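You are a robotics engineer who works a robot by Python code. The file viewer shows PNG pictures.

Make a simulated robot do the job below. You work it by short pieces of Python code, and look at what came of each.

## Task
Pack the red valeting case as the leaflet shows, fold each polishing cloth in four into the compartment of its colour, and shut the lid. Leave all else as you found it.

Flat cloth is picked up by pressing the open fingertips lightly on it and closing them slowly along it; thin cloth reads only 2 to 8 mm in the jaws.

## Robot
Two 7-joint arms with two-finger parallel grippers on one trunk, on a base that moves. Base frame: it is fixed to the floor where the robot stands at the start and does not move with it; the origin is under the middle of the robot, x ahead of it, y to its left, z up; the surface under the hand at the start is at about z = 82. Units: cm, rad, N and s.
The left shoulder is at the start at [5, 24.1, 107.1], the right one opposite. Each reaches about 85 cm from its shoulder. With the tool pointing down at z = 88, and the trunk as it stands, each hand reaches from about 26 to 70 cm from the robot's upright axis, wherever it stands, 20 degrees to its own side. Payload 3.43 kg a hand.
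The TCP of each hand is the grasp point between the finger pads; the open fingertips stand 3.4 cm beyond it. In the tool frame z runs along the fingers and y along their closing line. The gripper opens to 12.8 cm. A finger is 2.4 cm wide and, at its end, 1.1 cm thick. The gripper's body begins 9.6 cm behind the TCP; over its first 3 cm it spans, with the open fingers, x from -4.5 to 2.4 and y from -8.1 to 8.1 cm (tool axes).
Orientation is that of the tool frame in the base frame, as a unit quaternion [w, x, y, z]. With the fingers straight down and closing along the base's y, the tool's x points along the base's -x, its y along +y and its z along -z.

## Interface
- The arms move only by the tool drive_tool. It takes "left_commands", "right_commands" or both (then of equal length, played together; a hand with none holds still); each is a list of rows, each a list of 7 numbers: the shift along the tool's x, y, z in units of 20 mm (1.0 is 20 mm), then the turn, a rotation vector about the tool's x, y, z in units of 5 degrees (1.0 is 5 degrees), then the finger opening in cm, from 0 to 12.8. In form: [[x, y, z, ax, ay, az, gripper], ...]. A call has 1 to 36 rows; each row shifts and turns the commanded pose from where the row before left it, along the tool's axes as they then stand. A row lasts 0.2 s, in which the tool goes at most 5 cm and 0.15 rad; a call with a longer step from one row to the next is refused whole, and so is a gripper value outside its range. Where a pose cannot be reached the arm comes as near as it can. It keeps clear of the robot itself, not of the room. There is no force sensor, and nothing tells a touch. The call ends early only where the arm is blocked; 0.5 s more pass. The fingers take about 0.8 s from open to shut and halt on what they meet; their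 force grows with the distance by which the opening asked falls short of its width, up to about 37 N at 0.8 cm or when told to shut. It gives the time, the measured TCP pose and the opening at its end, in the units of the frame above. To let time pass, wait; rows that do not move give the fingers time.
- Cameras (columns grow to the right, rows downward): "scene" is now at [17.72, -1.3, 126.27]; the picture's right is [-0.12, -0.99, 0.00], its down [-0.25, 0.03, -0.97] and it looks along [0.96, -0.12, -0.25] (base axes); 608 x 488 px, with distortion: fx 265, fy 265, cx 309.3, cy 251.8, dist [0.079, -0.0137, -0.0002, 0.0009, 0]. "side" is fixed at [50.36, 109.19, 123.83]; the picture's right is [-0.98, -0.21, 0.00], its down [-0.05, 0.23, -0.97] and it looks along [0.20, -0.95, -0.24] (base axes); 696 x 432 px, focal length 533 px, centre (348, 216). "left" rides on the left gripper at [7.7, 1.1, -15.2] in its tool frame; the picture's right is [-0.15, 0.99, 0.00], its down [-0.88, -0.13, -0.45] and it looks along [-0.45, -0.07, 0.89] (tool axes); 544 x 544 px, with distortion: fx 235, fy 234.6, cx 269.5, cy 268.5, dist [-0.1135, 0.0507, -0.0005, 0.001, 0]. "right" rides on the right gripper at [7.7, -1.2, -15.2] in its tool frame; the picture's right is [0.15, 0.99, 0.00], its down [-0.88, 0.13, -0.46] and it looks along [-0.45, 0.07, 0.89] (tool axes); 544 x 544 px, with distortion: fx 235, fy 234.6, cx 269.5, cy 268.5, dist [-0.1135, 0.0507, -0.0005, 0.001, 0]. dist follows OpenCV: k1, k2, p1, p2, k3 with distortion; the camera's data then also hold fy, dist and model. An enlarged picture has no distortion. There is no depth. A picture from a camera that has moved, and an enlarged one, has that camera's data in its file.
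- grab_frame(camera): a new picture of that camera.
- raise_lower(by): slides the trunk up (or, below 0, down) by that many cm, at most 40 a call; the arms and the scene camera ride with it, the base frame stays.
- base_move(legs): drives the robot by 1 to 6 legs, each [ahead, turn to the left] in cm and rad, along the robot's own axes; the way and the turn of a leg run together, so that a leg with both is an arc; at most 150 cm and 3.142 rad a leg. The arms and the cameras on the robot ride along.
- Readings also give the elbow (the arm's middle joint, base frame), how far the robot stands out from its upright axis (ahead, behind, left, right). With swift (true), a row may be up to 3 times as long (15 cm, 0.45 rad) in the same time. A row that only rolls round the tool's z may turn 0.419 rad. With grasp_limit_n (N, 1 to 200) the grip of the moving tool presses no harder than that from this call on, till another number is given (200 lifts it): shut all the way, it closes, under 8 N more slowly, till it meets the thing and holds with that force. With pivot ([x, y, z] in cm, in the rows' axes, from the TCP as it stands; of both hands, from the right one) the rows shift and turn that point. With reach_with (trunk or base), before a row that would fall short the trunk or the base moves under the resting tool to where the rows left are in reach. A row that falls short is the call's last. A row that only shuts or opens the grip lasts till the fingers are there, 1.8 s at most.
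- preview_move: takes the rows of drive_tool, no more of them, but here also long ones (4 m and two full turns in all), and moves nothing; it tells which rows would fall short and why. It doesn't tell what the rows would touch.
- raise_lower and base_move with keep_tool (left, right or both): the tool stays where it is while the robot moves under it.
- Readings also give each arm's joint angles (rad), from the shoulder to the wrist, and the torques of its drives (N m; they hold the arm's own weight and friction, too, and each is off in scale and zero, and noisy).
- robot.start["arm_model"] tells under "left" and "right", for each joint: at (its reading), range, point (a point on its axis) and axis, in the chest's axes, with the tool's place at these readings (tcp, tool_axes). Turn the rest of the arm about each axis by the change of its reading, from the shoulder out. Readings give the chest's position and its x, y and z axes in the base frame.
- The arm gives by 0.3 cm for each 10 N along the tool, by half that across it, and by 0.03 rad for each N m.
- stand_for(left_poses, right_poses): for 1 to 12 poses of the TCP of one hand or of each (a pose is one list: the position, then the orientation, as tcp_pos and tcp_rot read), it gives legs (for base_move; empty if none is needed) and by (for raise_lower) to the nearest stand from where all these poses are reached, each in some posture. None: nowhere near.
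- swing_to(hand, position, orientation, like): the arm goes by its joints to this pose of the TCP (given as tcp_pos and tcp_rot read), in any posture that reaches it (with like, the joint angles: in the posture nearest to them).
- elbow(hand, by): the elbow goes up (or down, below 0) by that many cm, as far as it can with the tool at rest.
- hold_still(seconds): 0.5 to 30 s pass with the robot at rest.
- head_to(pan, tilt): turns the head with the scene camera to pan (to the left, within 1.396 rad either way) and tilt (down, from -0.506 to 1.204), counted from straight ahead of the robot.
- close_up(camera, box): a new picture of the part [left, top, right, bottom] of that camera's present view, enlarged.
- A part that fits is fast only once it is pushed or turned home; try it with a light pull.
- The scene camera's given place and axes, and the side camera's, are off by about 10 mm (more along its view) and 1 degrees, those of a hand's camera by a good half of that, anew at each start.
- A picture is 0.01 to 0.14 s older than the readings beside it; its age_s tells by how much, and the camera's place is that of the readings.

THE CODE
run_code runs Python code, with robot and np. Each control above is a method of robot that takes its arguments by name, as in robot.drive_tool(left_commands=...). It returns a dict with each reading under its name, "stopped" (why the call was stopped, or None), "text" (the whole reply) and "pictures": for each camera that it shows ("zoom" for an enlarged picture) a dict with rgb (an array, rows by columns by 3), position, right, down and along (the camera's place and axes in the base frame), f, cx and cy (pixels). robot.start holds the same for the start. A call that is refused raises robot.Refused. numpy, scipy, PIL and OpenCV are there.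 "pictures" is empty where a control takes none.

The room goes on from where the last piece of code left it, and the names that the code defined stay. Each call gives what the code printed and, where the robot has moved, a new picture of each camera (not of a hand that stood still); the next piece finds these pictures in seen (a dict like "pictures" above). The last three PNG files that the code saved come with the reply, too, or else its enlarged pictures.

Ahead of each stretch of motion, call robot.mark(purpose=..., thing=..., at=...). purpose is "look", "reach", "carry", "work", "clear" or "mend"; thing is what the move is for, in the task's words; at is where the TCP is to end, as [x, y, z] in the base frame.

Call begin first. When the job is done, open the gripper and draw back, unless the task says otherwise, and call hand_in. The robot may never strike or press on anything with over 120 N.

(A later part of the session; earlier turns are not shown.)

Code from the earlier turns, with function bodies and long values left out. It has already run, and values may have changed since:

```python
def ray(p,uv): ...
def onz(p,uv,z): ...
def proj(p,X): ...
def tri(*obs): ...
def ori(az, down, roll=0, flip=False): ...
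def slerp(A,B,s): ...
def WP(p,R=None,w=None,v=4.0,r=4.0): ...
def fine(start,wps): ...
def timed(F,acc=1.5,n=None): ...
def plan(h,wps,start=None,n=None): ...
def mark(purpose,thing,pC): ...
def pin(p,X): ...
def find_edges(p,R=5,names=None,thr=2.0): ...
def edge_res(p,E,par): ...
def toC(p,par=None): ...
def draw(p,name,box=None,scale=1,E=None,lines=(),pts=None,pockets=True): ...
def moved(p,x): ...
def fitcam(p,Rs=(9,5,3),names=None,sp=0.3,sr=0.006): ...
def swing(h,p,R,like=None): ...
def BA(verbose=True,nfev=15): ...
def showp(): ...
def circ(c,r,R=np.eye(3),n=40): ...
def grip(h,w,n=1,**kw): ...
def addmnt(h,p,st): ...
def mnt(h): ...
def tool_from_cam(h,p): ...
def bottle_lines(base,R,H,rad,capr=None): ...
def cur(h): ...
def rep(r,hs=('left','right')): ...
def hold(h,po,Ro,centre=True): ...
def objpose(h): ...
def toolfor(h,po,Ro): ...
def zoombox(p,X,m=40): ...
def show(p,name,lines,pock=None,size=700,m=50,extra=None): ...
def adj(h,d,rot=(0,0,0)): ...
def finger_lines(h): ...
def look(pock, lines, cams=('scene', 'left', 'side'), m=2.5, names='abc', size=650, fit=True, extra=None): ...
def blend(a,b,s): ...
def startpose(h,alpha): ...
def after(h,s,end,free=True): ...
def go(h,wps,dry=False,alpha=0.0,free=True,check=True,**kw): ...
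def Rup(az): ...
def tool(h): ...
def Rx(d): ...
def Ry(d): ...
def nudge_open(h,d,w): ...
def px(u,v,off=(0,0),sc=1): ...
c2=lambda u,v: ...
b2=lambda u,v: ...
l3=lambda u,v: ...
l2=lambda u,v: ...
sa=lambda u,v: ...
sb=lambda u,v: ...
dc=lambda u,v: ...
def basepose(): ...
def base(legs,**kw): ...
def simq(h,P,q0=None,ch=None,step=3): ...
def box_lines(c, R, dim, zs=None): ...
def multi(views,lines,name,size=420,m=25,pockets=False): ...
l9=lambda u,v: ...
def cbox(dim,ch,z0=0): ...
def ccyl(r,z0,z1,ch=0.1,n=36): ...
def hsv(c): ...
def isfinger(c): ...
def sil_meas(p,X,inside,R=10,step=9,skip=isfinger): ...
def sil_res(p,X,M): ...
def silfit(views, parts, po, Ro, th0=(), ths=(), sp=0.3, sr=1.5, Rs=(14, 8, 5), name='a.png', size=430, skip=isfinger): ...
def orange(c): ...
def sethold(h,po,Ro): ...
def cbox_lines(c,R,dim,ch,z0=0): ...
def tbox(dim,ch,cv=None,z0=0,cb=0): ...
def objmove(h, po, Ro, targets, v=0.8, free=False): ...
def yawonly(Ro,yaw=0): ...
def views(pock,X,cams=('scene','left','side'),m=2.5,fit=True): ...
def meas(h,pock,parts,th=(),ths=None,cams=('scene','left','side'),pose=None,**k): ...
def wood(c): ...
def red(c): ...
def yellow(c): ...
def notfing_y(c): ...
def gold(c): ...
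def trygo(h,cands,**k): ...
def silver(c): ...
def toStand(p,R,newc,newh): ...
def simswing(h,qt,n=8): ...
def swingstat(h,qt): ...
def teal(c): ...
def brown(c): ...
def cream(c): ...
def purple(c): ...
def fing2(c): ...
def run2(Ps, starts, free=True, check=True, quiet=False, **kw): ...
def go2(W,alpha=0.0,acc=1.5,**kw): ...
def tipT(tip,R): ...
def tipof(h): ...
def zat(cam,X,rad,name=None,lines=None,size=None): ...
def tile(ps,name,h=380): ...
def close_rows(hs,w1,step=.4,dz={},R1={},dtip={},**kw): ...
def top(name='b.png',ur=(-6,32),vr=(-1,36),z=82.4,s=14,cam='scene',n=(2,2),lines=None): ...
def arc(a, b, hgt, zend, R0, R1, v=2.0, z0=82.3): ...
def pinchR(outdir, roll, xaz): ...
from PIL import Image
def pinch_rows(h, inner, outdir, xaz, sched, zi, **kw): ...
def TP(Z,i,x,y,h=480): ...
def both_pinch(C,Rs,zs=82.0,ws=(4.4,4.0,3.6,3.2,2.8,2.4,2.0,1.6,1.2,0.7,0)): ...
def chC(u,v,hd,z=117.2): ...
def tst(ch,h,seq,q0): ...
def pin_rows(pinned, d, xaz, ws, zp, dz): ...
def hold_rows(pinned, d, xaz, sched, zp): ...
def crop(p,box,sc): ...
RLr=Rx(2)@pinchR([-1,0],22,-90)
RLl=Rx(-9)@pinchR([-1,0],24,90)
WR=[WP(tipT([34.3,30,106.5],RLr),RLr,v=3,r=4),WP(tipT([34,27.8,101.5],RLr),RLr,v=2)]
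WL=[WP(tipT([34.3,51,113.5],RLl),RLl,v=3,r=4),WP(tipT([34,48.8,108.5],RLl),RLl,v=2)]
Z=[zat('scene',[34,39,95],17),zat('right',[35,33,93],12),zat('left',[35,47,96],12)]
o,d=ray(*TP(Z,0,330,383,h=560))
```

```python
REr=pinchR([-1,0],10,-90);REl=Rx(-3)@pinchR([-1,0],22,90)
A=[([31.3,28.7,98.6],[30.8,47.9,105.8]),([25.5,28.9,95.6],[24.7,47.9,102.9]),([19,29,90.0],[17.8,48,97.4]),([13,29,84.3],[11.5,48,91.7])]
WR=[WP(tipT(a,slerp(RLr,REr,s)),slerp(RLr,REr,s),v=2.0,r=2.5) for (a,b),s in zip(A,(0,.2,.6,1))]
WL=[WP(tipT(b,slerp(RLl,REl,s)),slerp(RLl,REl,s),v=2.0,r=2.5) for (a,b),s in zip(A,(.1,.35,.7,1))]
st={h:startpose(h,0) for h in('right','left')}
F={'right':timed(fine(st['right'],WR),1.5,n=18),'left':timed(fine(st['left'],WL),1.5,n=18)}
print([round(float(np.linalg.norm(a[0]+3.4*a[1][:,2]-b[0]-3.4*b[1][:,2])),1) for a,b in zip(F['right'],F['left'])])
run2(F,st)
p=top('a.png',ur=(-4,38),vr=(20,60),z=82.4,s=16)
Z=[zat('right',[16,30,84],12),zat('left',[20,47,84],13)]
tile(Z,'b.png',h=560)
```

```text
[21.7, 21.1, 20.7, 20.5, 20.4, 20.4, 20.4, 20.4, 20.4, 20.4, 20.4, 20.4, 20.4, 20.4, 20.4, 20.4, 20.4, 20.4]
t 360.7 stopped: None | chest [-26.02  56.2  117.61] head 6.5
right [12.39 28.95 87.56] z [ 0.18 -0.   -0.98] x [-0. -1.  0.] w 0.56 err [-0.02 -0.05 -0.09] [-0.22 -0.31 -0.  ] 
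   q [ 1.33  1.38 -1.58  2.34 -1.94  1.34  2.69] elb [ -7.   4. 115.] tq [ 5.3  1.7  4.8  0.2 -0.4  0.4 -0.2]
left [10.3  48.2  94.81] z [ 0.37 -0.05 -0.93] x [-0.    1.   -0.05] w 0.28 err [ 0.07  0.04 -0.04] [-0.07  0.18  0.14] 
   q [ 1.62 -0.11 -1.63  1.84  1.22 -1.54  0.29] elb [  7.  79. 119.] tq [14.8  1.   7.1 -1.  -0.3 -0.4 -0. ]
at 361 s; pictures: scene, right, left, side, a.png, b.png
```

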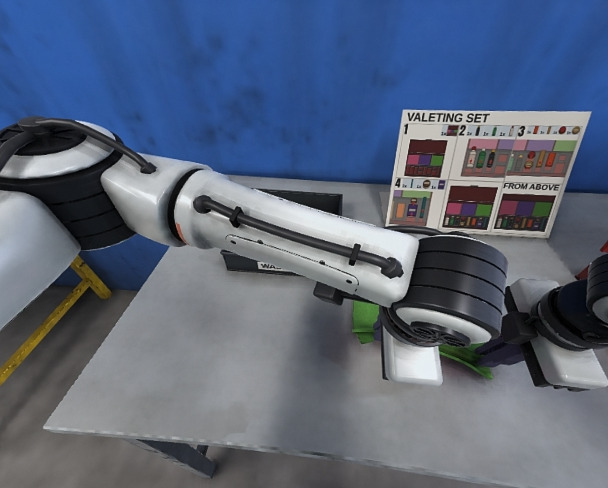

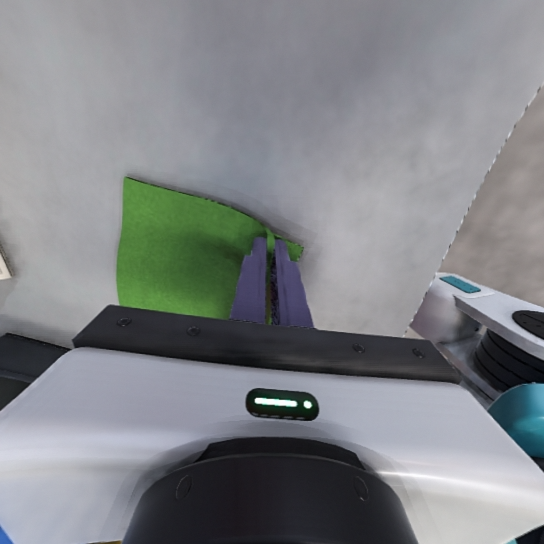

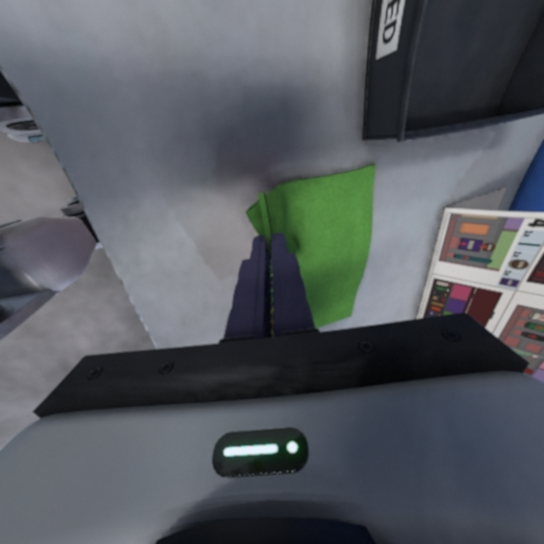

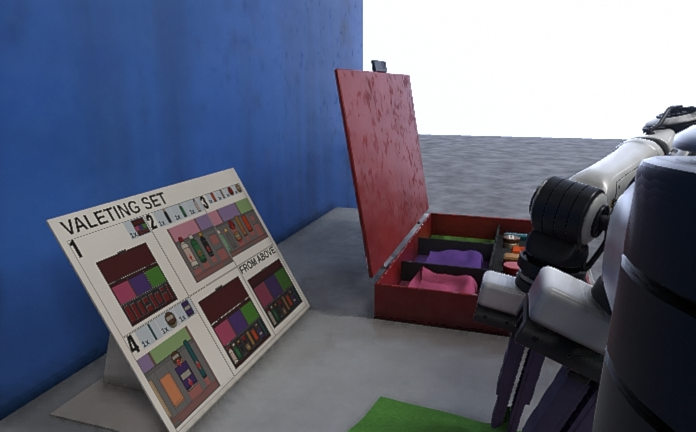

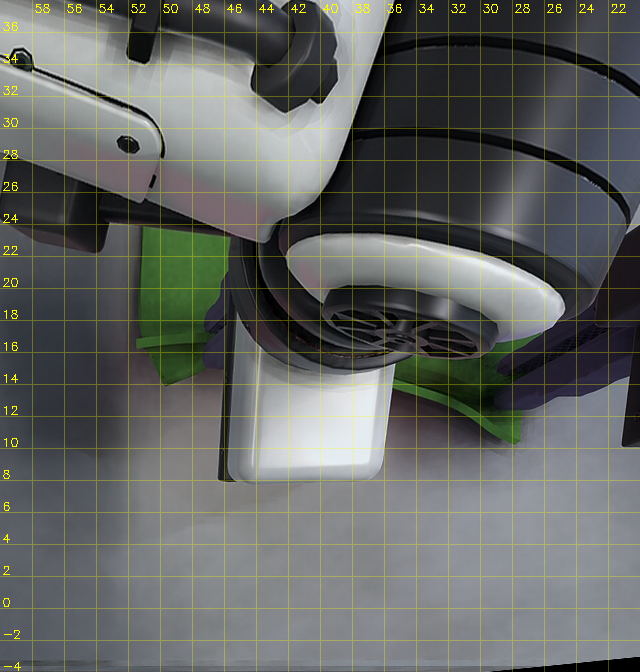

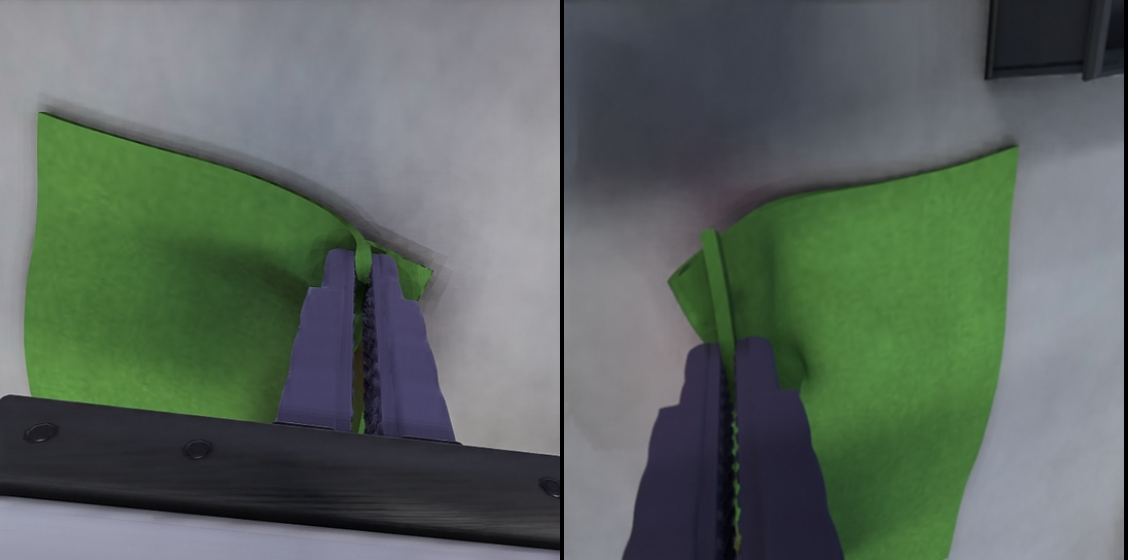

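```python
print(onz(*TP(Z,0,39,113,h=560),82.4),onz(*TP(Z,1,1018,146,h=560),82.4))
p=top('a.png',ur=(2,36),vr=(20,58),z=82.4,s=16,cam='left')
p=top('b.png',ur=(2,36),vr=(20,58),z=82.4,s=16,cam='right')
```

```text
[28.78 24.95 82.4 ] [31.7  51.33 82.4 ]
at 361 s; pictures: a.png, b.png
```

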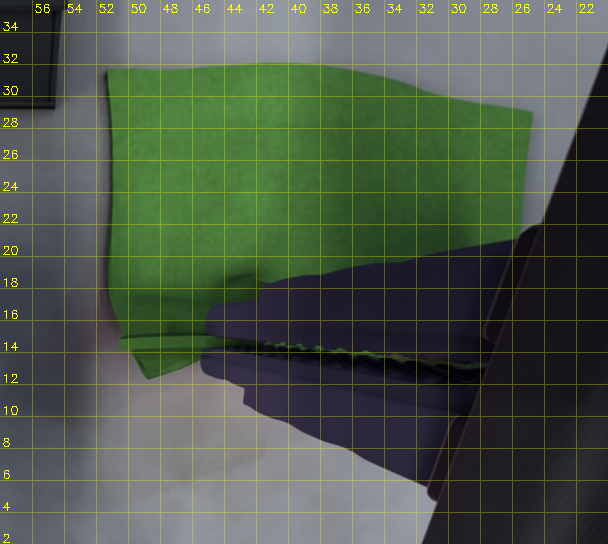

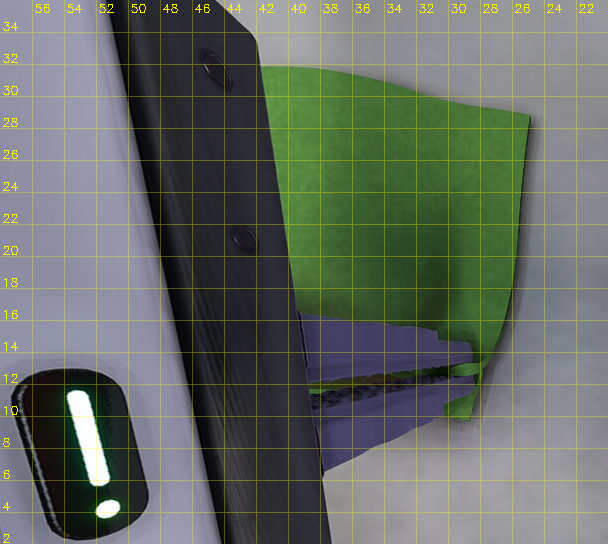

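```python
RE2=pinchR([-1,0],10,90);RE3=pinchR([-1,0],5,-90)
go('left',[WP(tipT([4.7,47.9,83.9],RE2),RE2,v=1.8)])
mark('clear','green cloth',[10,29,88])
go2({'right':[WP(tipT([10.6,29,84.5],RE3),RE3,w=5.2,v=0.8)],'left':[WP(tipT([4.4,48.0,83.8],RE2),RE2,v=.2,r=.1),WP(tipT([4.2,49.0,83.6],RE2),RE2,v=.8)]})
p=top('a.png',ur=(-4,34),vr=(20,58),z=82.4,s=16,cam='left')
p=top('b.png',ur=(-4,34),vr=(20,58),z=82.4,s=16,cam='right')
```

```text
t 363.0 stopped: None | chest [-26.03  56.19 117.61] head 6.5
left [ 4.53 48.12 87.32] z [ 0.18  0.   -0.98] x [-0.  1.  0.] w 0.27 err [0.42 0.22 0.08] [ 0.05 -0.36  0.22] 
   q [ 1.47 -0.16 -1.73  1.8   1.27 -1.51  0.31] elb [  7.  77. 114.] tq [14.5 -0.8  6.4  1.1  0.1 -0.2  0. ]
t 364.3 stopped: None | chest [-26.03  56.18 117.61] head 6.5
right [10.36 28.88 87.73] z [ 0.09 -0.01 -1.  ] x [-0.   -1.    0.01] w 5.2 err [ 0.06 -0.12 -0.16] [-0.42  0.05 -0.15] 
   q [ 1.33  1.38 -1.57  2.34 -1.85  1.4   2.67] elb [ -7.   4. 115.] tq [ 6.1  0.7  4.9  0.5 -0.1 -0.1 -0.1]
left [ 3.59 49.16 86.79] z [ 0.18  0.   -0.98] x [-0.  1.  0.] w 0.27 err [-0.02  0.16 -0.16] [ 0.11 -0.23  0.2 ] 
   q [ 1.46 -0.14 -1.74  1.85  1.25 -1.51  0.34] elb [  7.  78. 114.] tq [13.7 -1.4  7.1  0.3 -0.  -0.1 -0. ]
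at 364 s; pictures: scene, right, left, side, a.png, b.png
```

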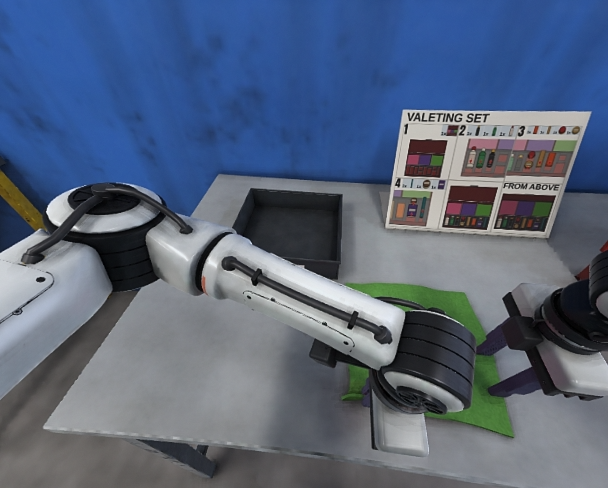

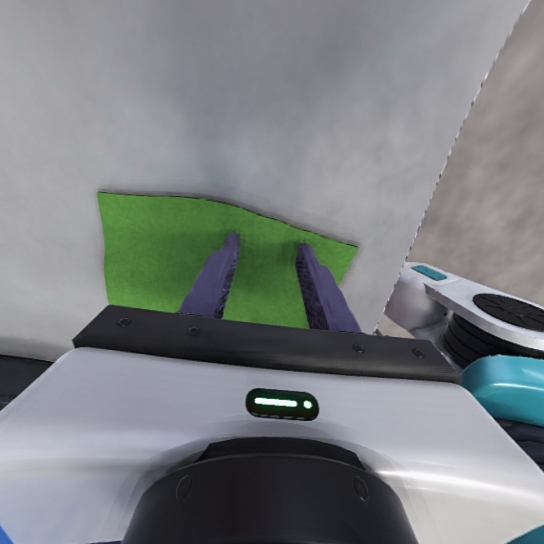

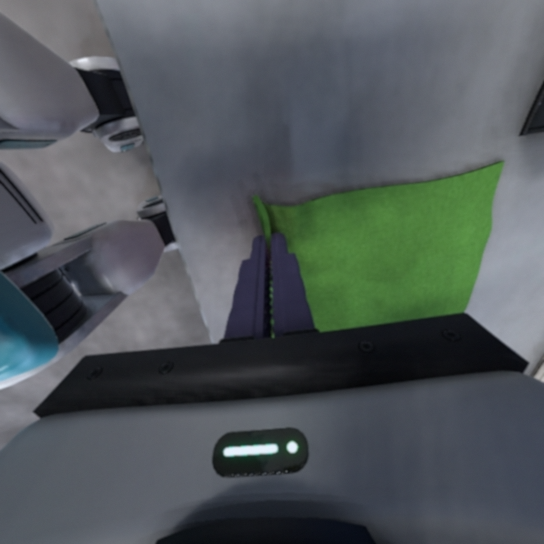

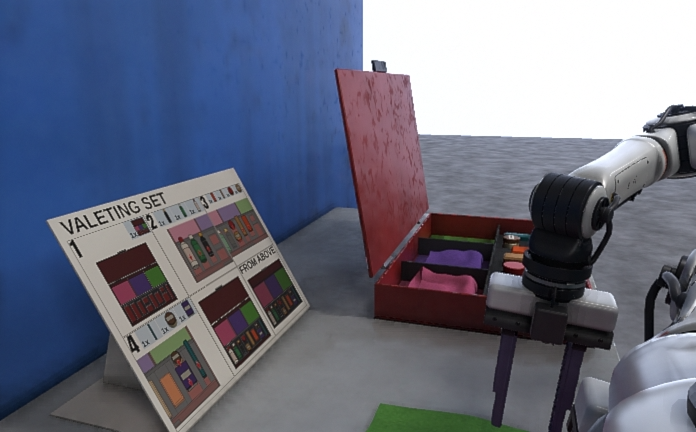

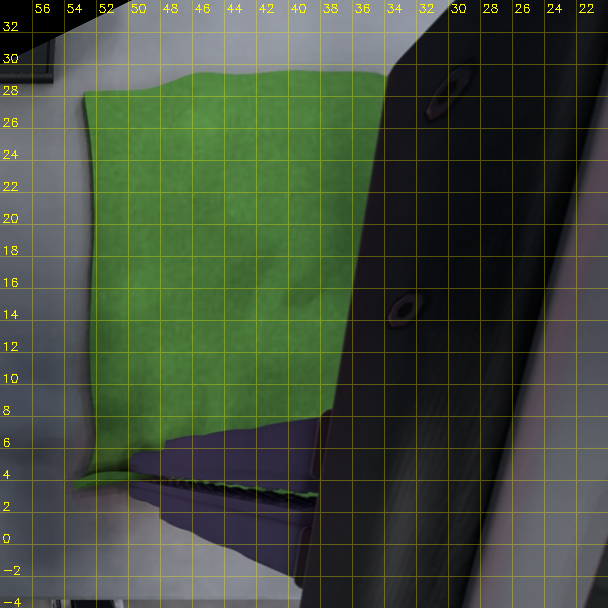

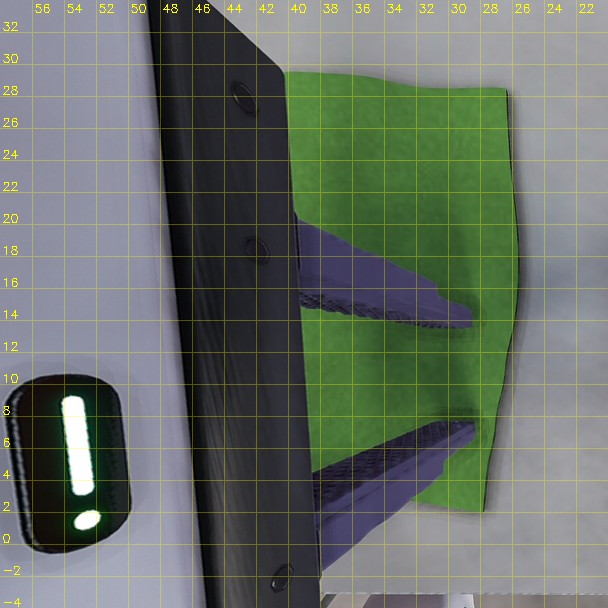

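```python
P0=pinch_rows('right',[6.55,31.0],[-1,0],-90,[(4.6,3)],82.2)
p0,R0,_=P0[0];print(p0+3.4*R0[:,2])
mark('reach','green cloth',p0)
go('right',[WP(tipT([9.5,29.4,85.8],RE3),RE3,v=1.5,r=1.5),WP(p0+[0,0,2.6],R0,w=4.6,v=2,r=1.5),WP(p0+[0,0,1.3],R0,v=1.2)])
print(tipof('right'))
p=top('b.png',ur=(-2,12),vr=(24,40),z=82.4,s=36,cam='right',n=(1,1))
p=top('a.png',ur=(-4,32),vr=(22,58),z=82.4,s=16)
```

```text
[ 4.25 31.   82.05]
6 rows: right hand would fall short: row 5 (row 5: joint 4 at its end (1 is at the shoulder); short by 0.8 cm and 0.0 rad; the last pose is in reach with the trunk moved by 5.0 cm; with reach_with the robot looks for a place from which the rows are in reach)
Traceback (most recent call last):
  File "code159", line 4, in <module>
    go('right',[WP(tipT([9.5,29.4,85.8],RE3),RE3,v=1.5,r=1.5),WP(p0+[0,0,2.6],R0,w=4.6,v=2,r=1.5),WP(p0+[0,0,1.3],R0,v=1.2)])
    ~~^^^^^^^^^^^^^^^^^^^^^^^^^^^^^^^^^^^^^^^^^^^^^^^^^^^^^^^^^^^^^^^^^^^^^^^^^^^^^^^^^^^^^^^^^^^^^^^^^^^^^^^^^^^^^^^^^^^^^^^
  File "code32", line 17, in go
    if 'every row is in reach' not in tx: raise RuntimeError('not in reach')
                                          ^^^^^^^^^^^^^^^^^^^^^^^^^^^^^^^^^^
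RuntimeError: not in reach
at 364 s; pictures: scene, side
```

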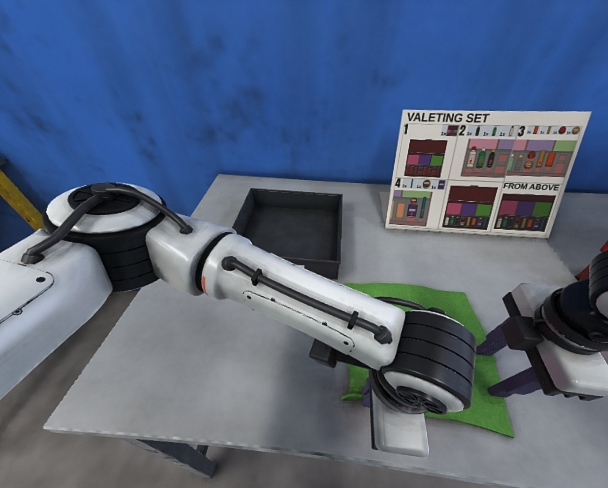

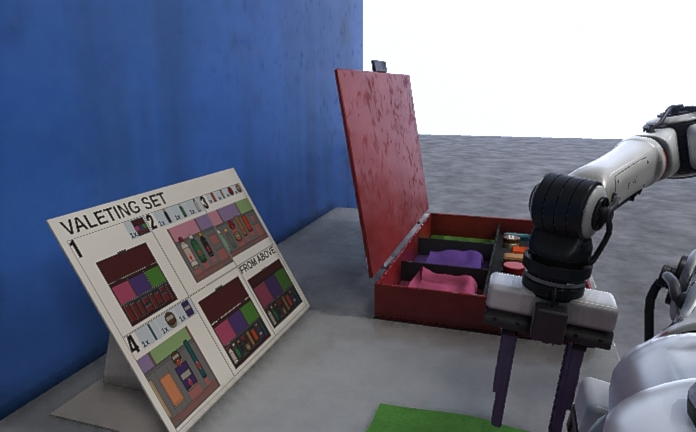

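```python
SCH=[(4.7,0.8),(4.4,2.0),(4.0,2.8),(3.6,3.3),(3.2,3.8),(2.8,4.3),(2.4,4.8),(2.0,5.2),(1.5,5.6),(1.0,6),(0,6.6)]
P0=pinch_rows('right',[6.75,31.0],[-1,0],-90,[(4.9,-0.5)],82.2)
p0,R0,_=P0[0];print(p0+3.4*R0[:,2])
Pc=pinch_rows('right',[6.75,31.0],[-1,0],-90,SCH,82.17)
w=[WP(tipT([9.5,29.4,85.8],RE3),RE3,v=1.5,r=1.5),WP(p0+[0.3,0,2.4],R0,w=4.9,v=2,r=1.5),WP(p0+[0,0,1.0],R0,v=1.2)]
s=startpose('right',0);rows,P=plan('right',w,s)
run2({'right':P+P0+Pc},{'right':s},check='only')
go('right',w)
print(tipof('right'))
p=top('b.png',ur=(-2,12),vr=(24,40),z=82.4,s=36,cam='right',n=(1,1))
p=top('a.png',ur=(-4,32),vr=(22,58),z=82.4,s=16)
```

```text
[ 4.3  31.   82.23]
17 rows ok
t 365.9 stopped: None | chest [-26.03  56.18 117.62] head 6.5
right [ 4.22 30.89 86.64] z [-0.01 -0.   -1.  ] x [-0. -1.  0.] w 4.95 err [-0.11 -0.11  0.01] [-0.19 -0.08 -0.14] 
   q [ 1.34  1.38 -1.66  2.47 -1.84  1.42  2.8 ] elb [ -7.   4. 116.] tq [ 5.7  0.8  4.5  0.7  0.  -0.1 -0.2]
[ 4.19 30.88 83.24]
at 366 s; pictures: scene, right, side, b.png, a.png
```

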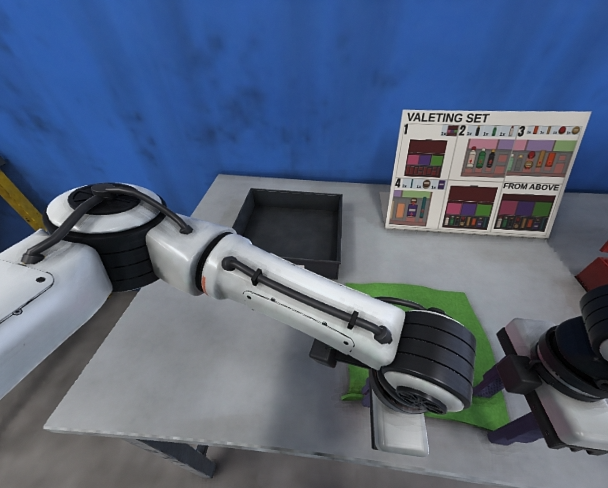

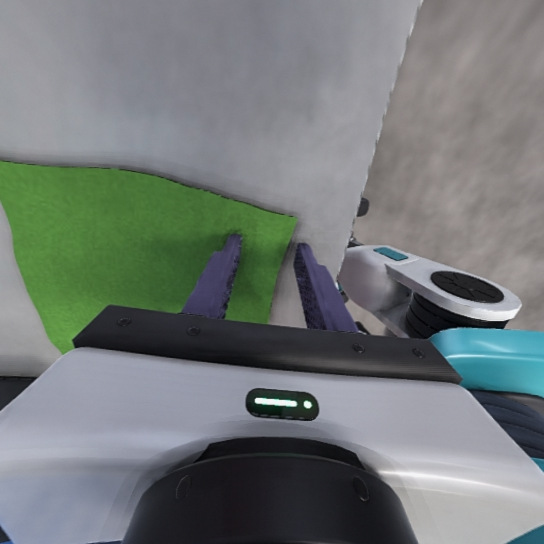

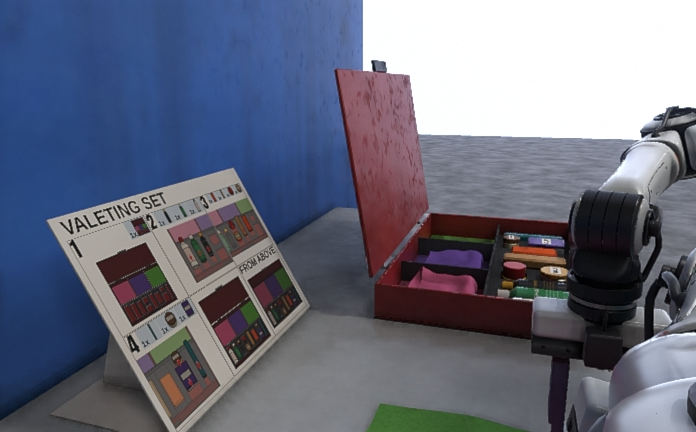

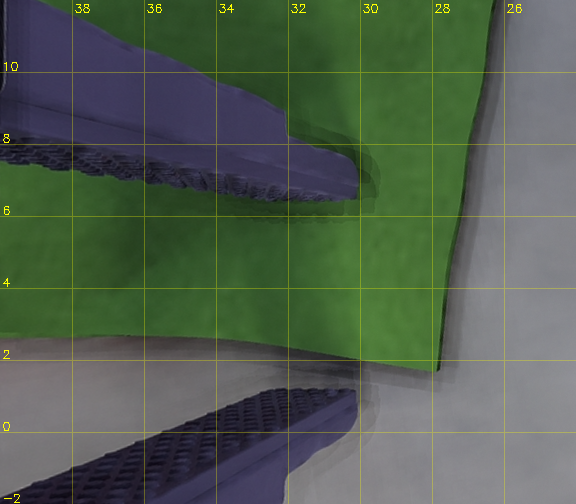

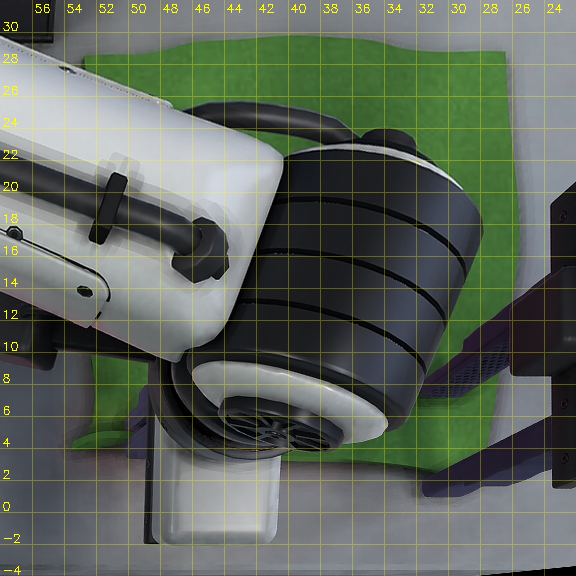

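```python
mark('work','green cloth',[24.8,29.9,87])
run2({'right':P0+Pc},{'right':startpose('right',0)},free=False)
p=top('a.png',ur=(-4,32),vr=(22,58),z=82.4,s=16)
tile([zat('right',[6,31,83],6),zat('left',[5,49,84],6)],'b.png',h=500)
print(tipof('right'),tipof('left'))
```

```text
t 368.8 stopped: None | chest [-26.08  56.22 117.62] head 6.6
right [ 5.9  30.91 85.64] z [ 0.12 -0.   -0.99] x [ 0. -1.  0.] w 0.44 err [ 0.04 -0.09  0.22] [-0.08 -0.27  0.19] 
   q [ 1.29  1.39 -1.68  2.5  -2.03  1.35  2.85] elb [ -8.   4. 115.] tq [ 3.1  1.4  2.5  0.3 -0.3 -0.  -0. ]
[ 6.31 30.91 82.27] [ 4.18 49.18 83.46]
at 369 s; pictures: scene, right, side, a.png, b.png
```

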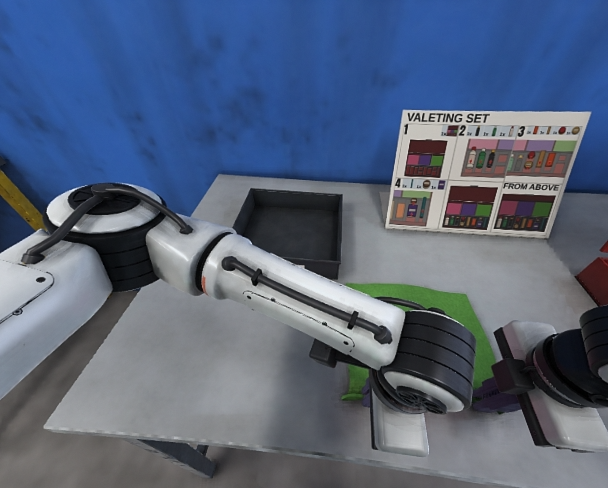

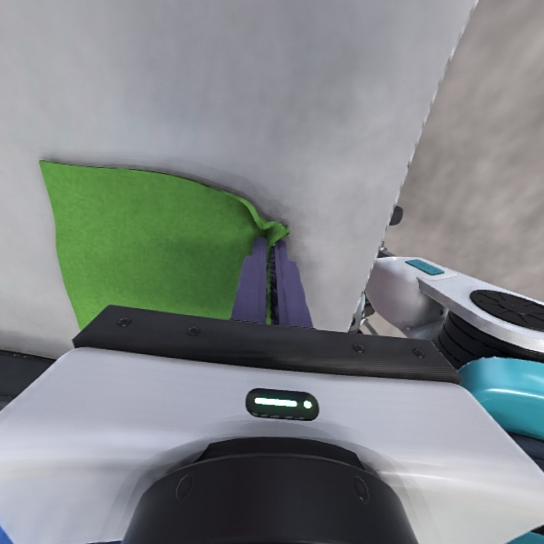

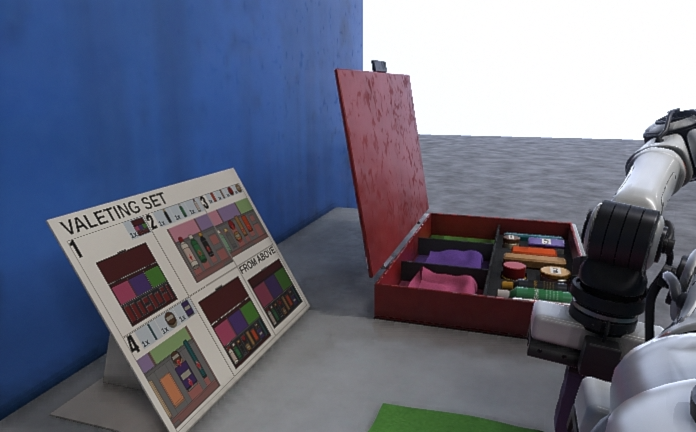

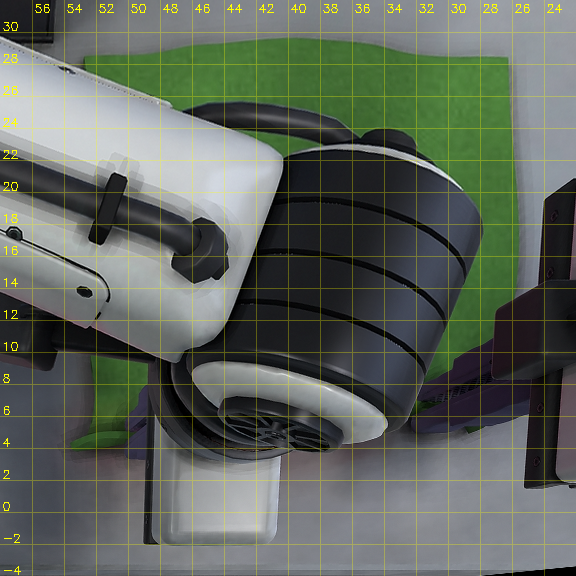

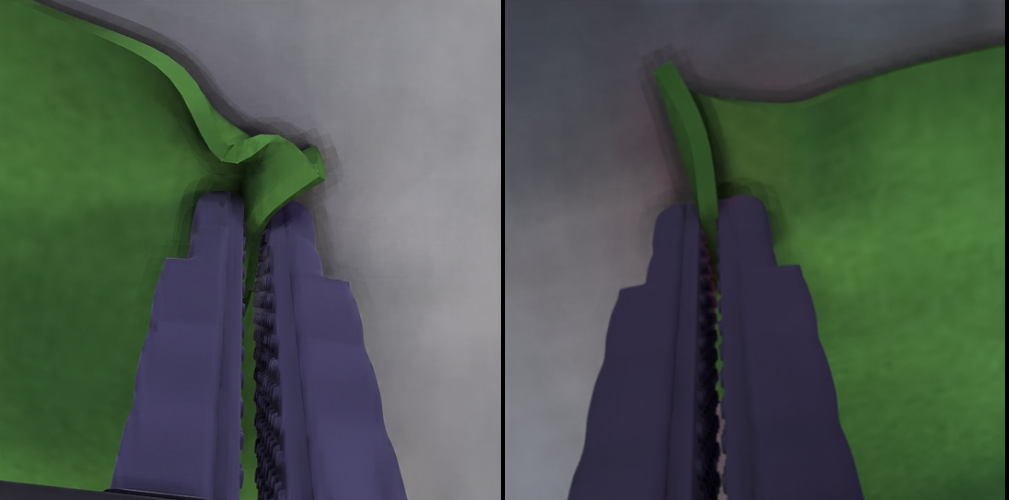

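```python
Rr0=pinchR([-1,0],6.6,-90);Rr1=pinchR([1,0],12,-90);Rl1=Rx(-8)@pinchR([-1,0],4,90)
def arc2(a,b,hgt,zend,R0,R1,z0,lag=0.0):
    a=np.array(a,float);b=np.array(b,float);w=[]
    for s,hh in((.07,.38),(.25,.78),(.5,1.0),(.75,.77),(.92,.37)):
        R=slerp(R0,R1,s);w.append(WP(tipT(np.r_[a+(b-a)*s,z0+hgt*hh],R),R,v=2.0,r=3))
    w.append(WP(tipT(np.r_[b,zend],R1),R1,v=1.4));return w
WR=arc2([6.5,30.95],[24.8,29.9],8.1,83.7,Rr0,Rr1,82.3);WL=arc2([4.2,49.15],[27.2,48.4],9.6,83.8,RE2,Rl1,83.0)
st={h:startpose(h,0) for h in('right','left')}
F={'right':timed(fine(st['right'],WR),1.5,n=17),'left':timed(fine(st['left'],WL),1.5,n=17)}
print([round(float(np.linalg.norm(a[0]+3.4*a[1][:,2]-b[0]-3.4*b[1][:,2])),1) for a,b in zip(F['right'],F['left'])])
run2(F,st)
p=top('a.png',ur=(10,34),vr=(22,58),z=82.6,s=18)
tile([zat('right',[24,31,83],8),zat('left',[24,49,83],8)],'b.png',h=500)
```

```text
[18.3, 18.3, 18.4, 18.4, 18.4, 18.4, 18.4, 18.4, 18.5, 18.5, 18.5, 18.5, 18.6, 18.6, 18.6, 18.6, 18.7]
t 372.6 stopped: None | chest [-26.05  56.19 117.59] head 6.5
right [25.58 29.87 86.99] z [-0.2  -0.   -0.98] x [ 0. -1.  0.] w 0.46 err [ 0.08 -0.03 -0.04] [-0.05 -0.3   0.05] 
   q [ 1.42  0.85 -1.57  1.4  -1.52  1.6   2.23] elb [  6.  14. 114.] tq [12.3  0.9  4.9 -1.1 -0.5  0.5 -0.1]
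left [26.99 49.08 87.05] z [ 0.07 -0.13 -0.99] x [ 0.01  0.99 -0.13] w 0.27 err [ 0.02  0.21 -0.11] [ 0.27 -0.2  -0.27] 
   q [ 1.4  -0.22 -1.54  0.85  1.42 -1.36 -0.62] elb [  6.  75. 113.] tq [20.1  0.3  4.1  0.4 -0.6 -0.2  0.1]
at 373 s; pictures: scene, right, left, side, a.png, b.png
```

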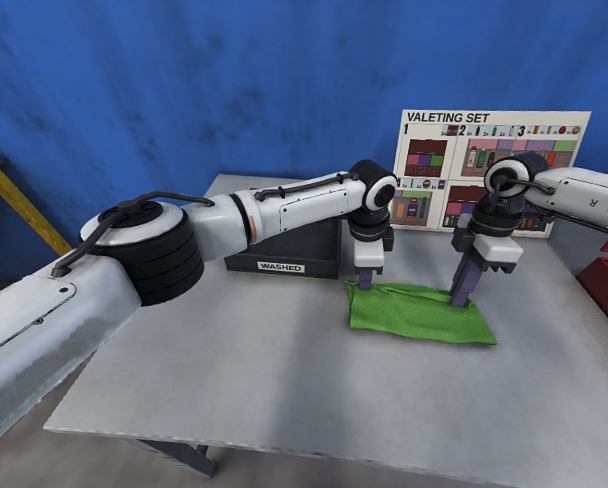

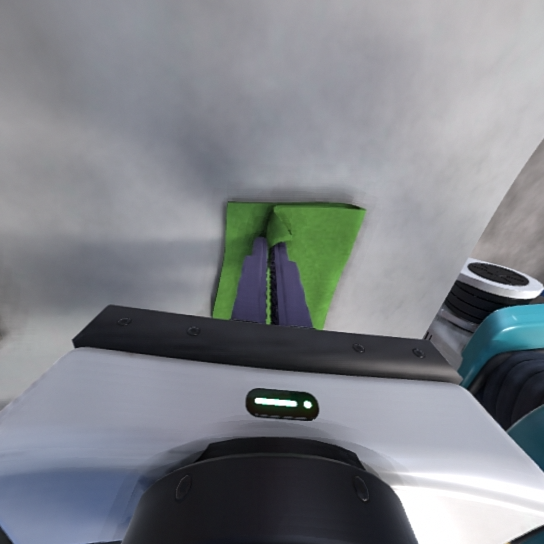

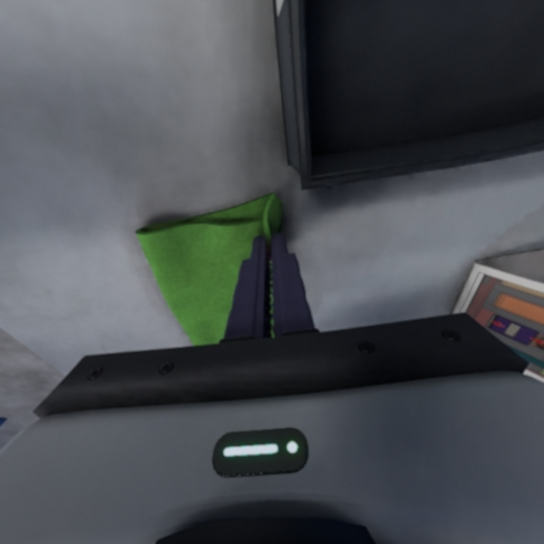

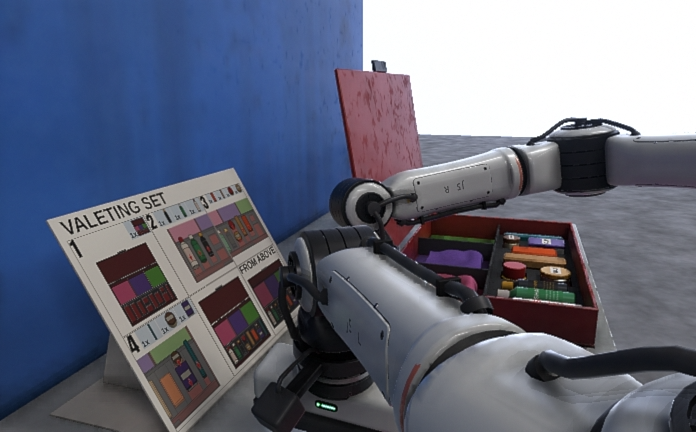

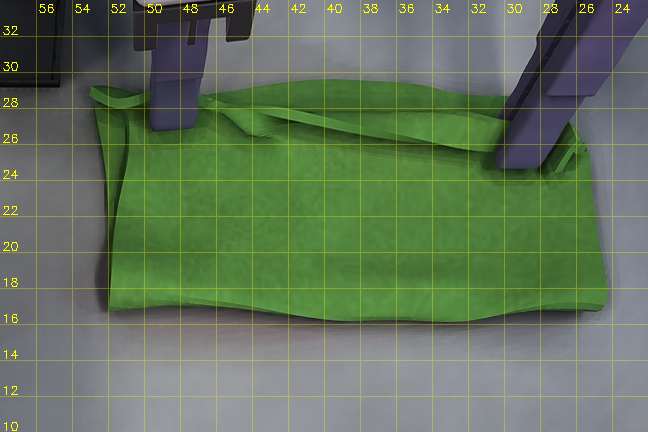

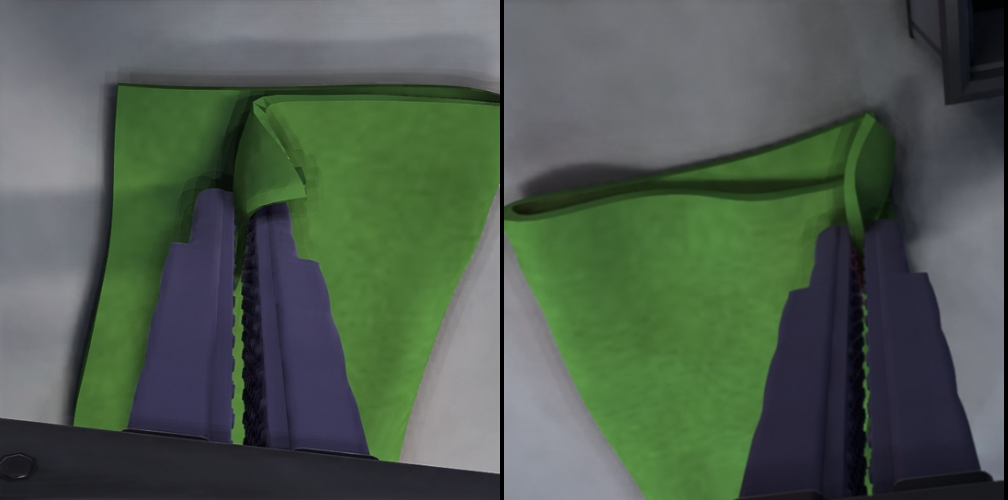

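```python
Rr2=pinchR([1,0],4,-90);Rl2=Rx(-8)@pinchR([-1,0],6,90)
mark('clear','green cloth',[27.7,29.9,87.3])
go2({'right':[WP(tipT([27.4,29.9,83.9],Rr2),Rr2,w=5.6,v=0.9)],'left':[WP(tipT([28.5,48.5,84.2],Rl2),Rl2,w=3.6,v=0.9)]})
p=top('a.png',ur=(10,34),vr=(22,58),z=82.8,s=22)
tile([zat('right',[24,31,83],8),zat('left',[24,49,83],8)],'b.png',h=500)
```

```text
t 374.2 stopped: None | chest [-26.03  56.19 117.6 ] head 6.5
right [27.57 29.89 87.15] z [-0.08 -0.   -1.  ] x [ 0. -1.  0.] w 5.57 err [-0.07 -0.01 -0.14] [-0.19  0.38  0.08] 
   q [ 1.42  0.88 -1.57  1.45 -1.61  1.51  2.26] elb [  5.  13. 114.] tq [12.9 -0.4  6.1 -0.5  0.   0.  -0.1]
left [28.27 49.17 87.58] z [ 0.1  -0.14 -0.99] x [-0.    0.99 -0.14] w 3.57 err [0.13 0.2  0.03] [0.18 0.08 0.17] 
   q [ 1.43 -0.23 -1.57  0.82  1.44 -1.33 -0.62] elb [  6.  75. 113.] tq [19.8 -1.2  5.1  0.8 -0.1  0.1 -0. ]
at 374 s; pictures: scene, right, left, side, a.png, b.png
```

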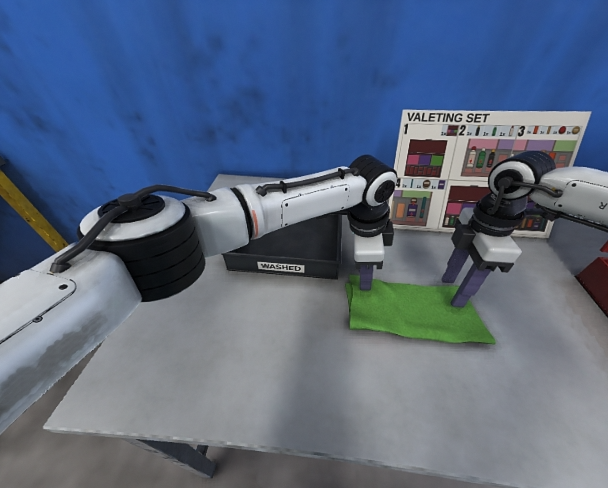

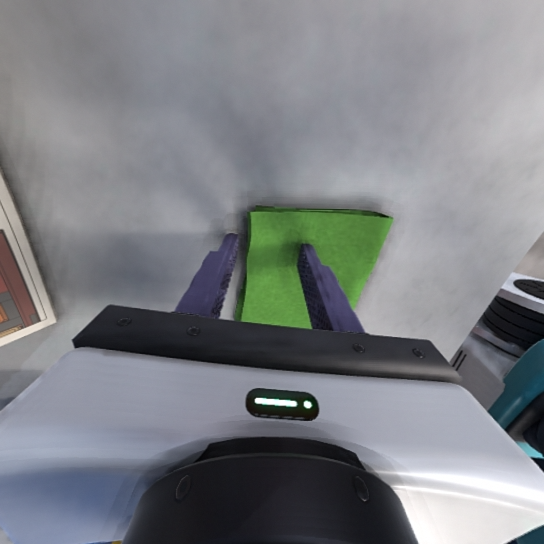

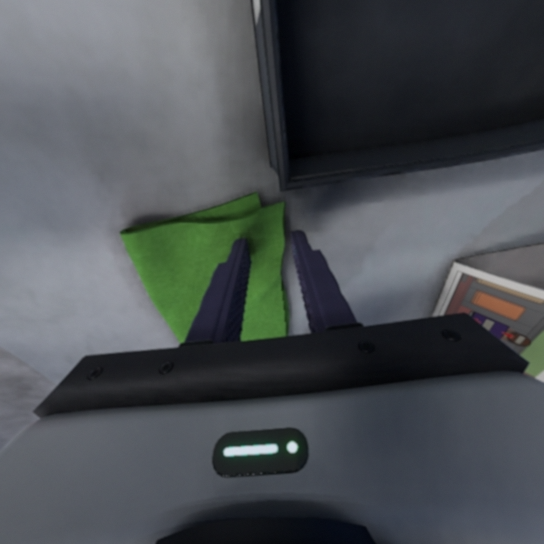

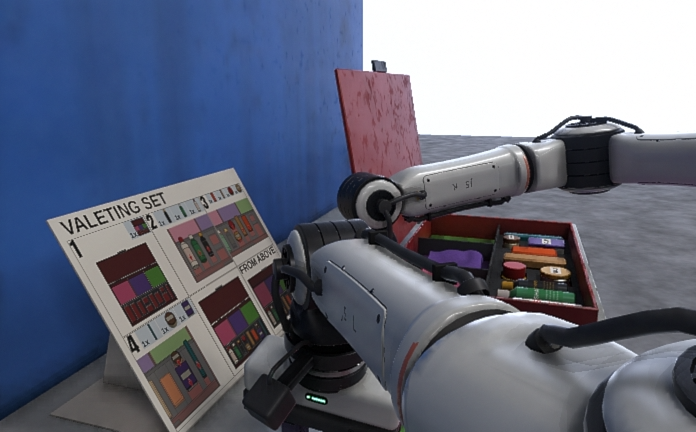

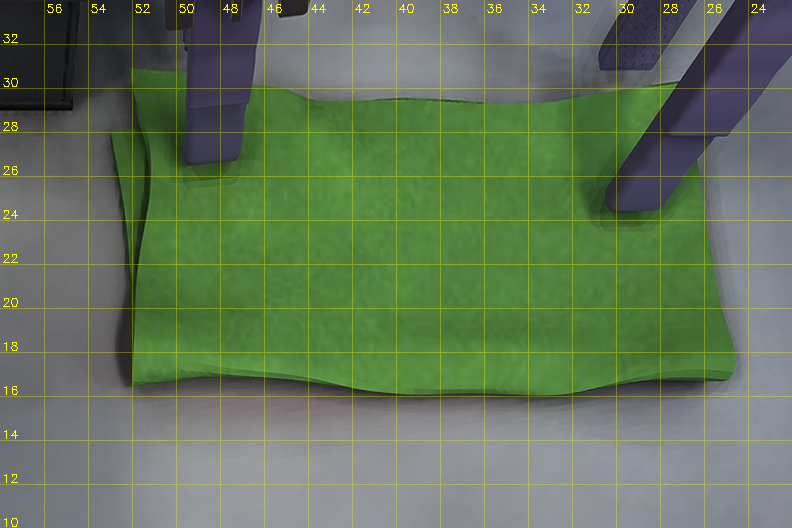

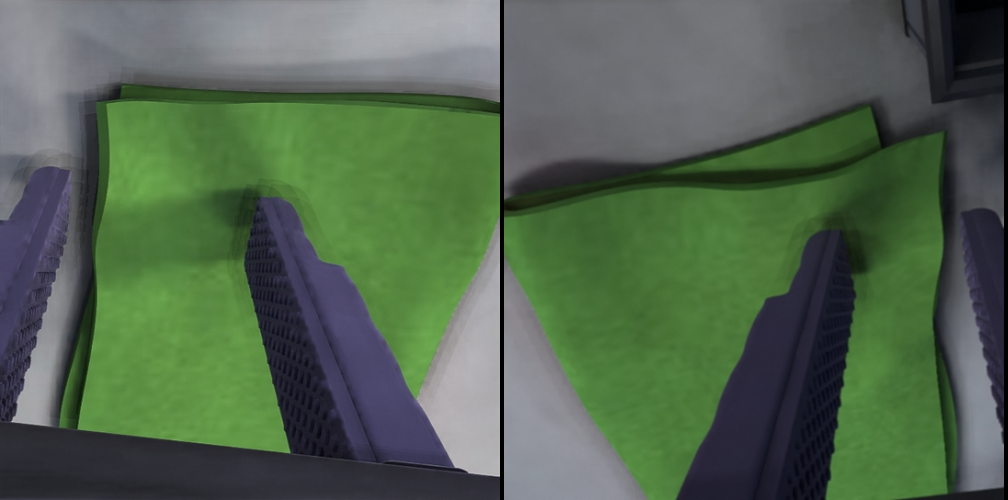

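```python
Z=[zat('right',[24,31,83],8),zat('left',[24,49,83],8)]
S=top('a.png',ur=(10,34),vr=(22,58),z=82.8,s=22)
def OP(S,x,y,ur,vr,z,s): return (S,proj(S,[[ur[1]-y/s,vr[1]-x/s,z]])[0])
o=lambda x,y:OP(S,x,y,(10,34),(22,58),82.8,22)
print('top L',tri(o(131,69),TP(Z,1,945,131,h=500)))
print('bot L',tri(o(111,131),TP(Z,1,871,106,h=500)))
print('crease L',tri(o(133,385),TP(Z,1,505,215,h=500)))
print('top R',onz(*TP(Z,0,108,102,h=500),83.2),onz(*TP(Z,0,108,102,h=500),83.8),'bot R',onz(*TP(Z,0,122,85,h=500),82.4))
p=top('b.png',ur=(12,34),vr=(22,44),z=82.8,s=26,cam='right')
p=top('c.png',ur=(12,34),vr=(34,56),z=82.8,s=26,cam='left')
```

```text
top L (array([30.32, 52.14, 83.43]), [0.02, 0.02])
bot L (array([28.29, 52.94, 82.47]), [0.02, 0.02])
crease L (array([16.66, 51.78, 82.61]), [0.16, 0.16])
top R [29.03 26.69 83.2 ] [29.05 26.55 83.8 ] bot R [28.64 26.32 82.4 ]
at 374 s; pictures: a.png, b.png, c.png
```

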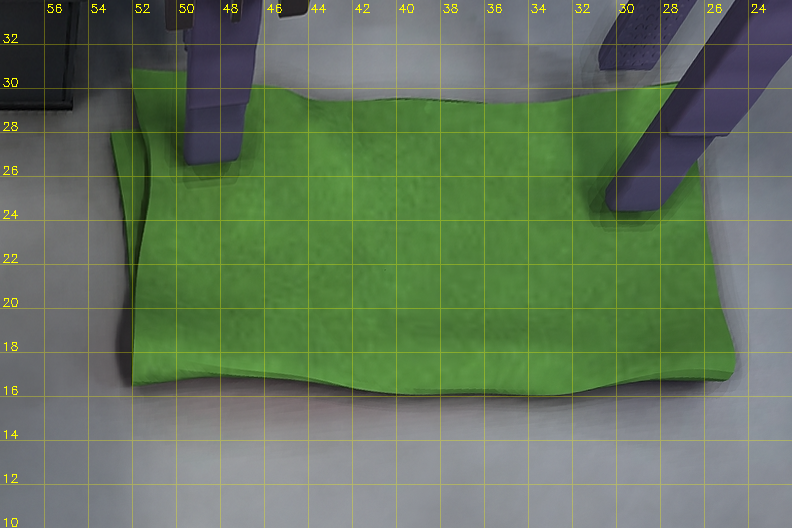

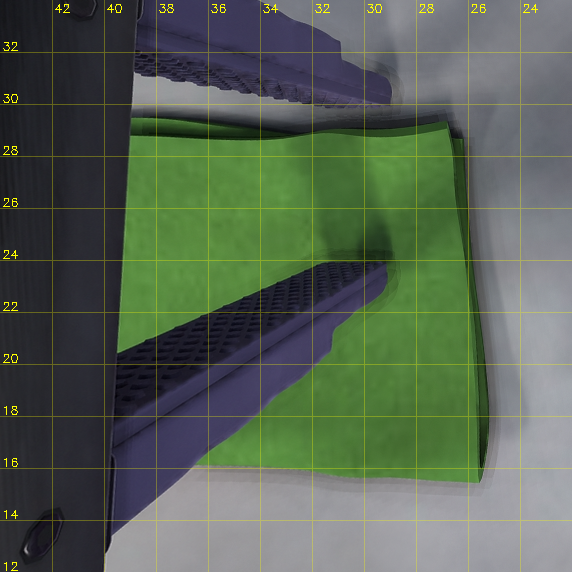

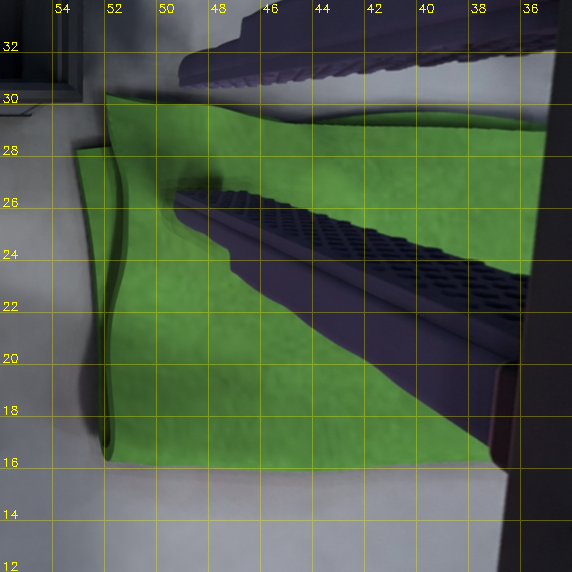

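```python
P0=pinch_rows('right',[22.6,31.6],[0,-1],0,[(6.3,7.8)],82.82)
p0,R0,_=P0[0];print(p0+3.4*R0[:,2])
Rp=ori(90,90)
WR=[WP(tipT([27.2,29.8,87.5],Rr2),Rr2,v=2.5,r=2),WP(p0+[0.3,0,6.0],slerp(Rr2,R0,.85),w=6.3,v=4,r=2),WP(p0+[0,0,2.6],R0,v=2)]
WL=[WP(tipT([27.8,48.8,88.5],Rl2),Rl2,v=2.5,r=3),WP(tipT([16,62,94],Rp),Rp,v=4,r=6),WP(tipT([5,75,95],Rp),Rp,w=2.6,v=4)]
mark('reach','green cloth',p0)
go2({'right':WR,'left':WL})
print(tipof('right'))
p=top('a.png',ur=(12,34),vr=(21,57),z=82.8,s=22)
p=top('b.png',ur=(12,34),vr=(21,41),z=82.8,s=28,cam='right')
```

```text
[22.6  28.48 82.32]
t 378.1 stopped: None | chest [-25.99  56.28 117.41] head 6.5
right [22.65 27.93 88.33] z [-0.    0.14 -0.99] x [ 1. -0. -0.] w 6.37 err [ 0.05 -0.1   0.04] [ 0.22  0.18 -0.26] 
   q [ 1.38  1.16 -1.51  1.75 -1.55  1.38  0.69] elb [ -1.   7. 115.] tq [10.   0.8  6.2  0.3  0.  -0.1 -0.1]
left [ 5.08 74.95 98.31] z [ 0. -0. -1.] x [-0.  1. -0.] w 2.65 err [ 0.08 -0.05 -0.09] [-0.07 -0.2   0.03] 
   q [ 1.59  0.79 -1.43  2.26  1.68 -1.68 -0.21] elb [ -3. 104. 118.] tq [14.4 -0.7  5.8 -1.3 -0.  -0.1  0. ]
[22.64 28.4  84.96]
at 378 s; pictures: scene, right, left, side, a.png, b.png
```

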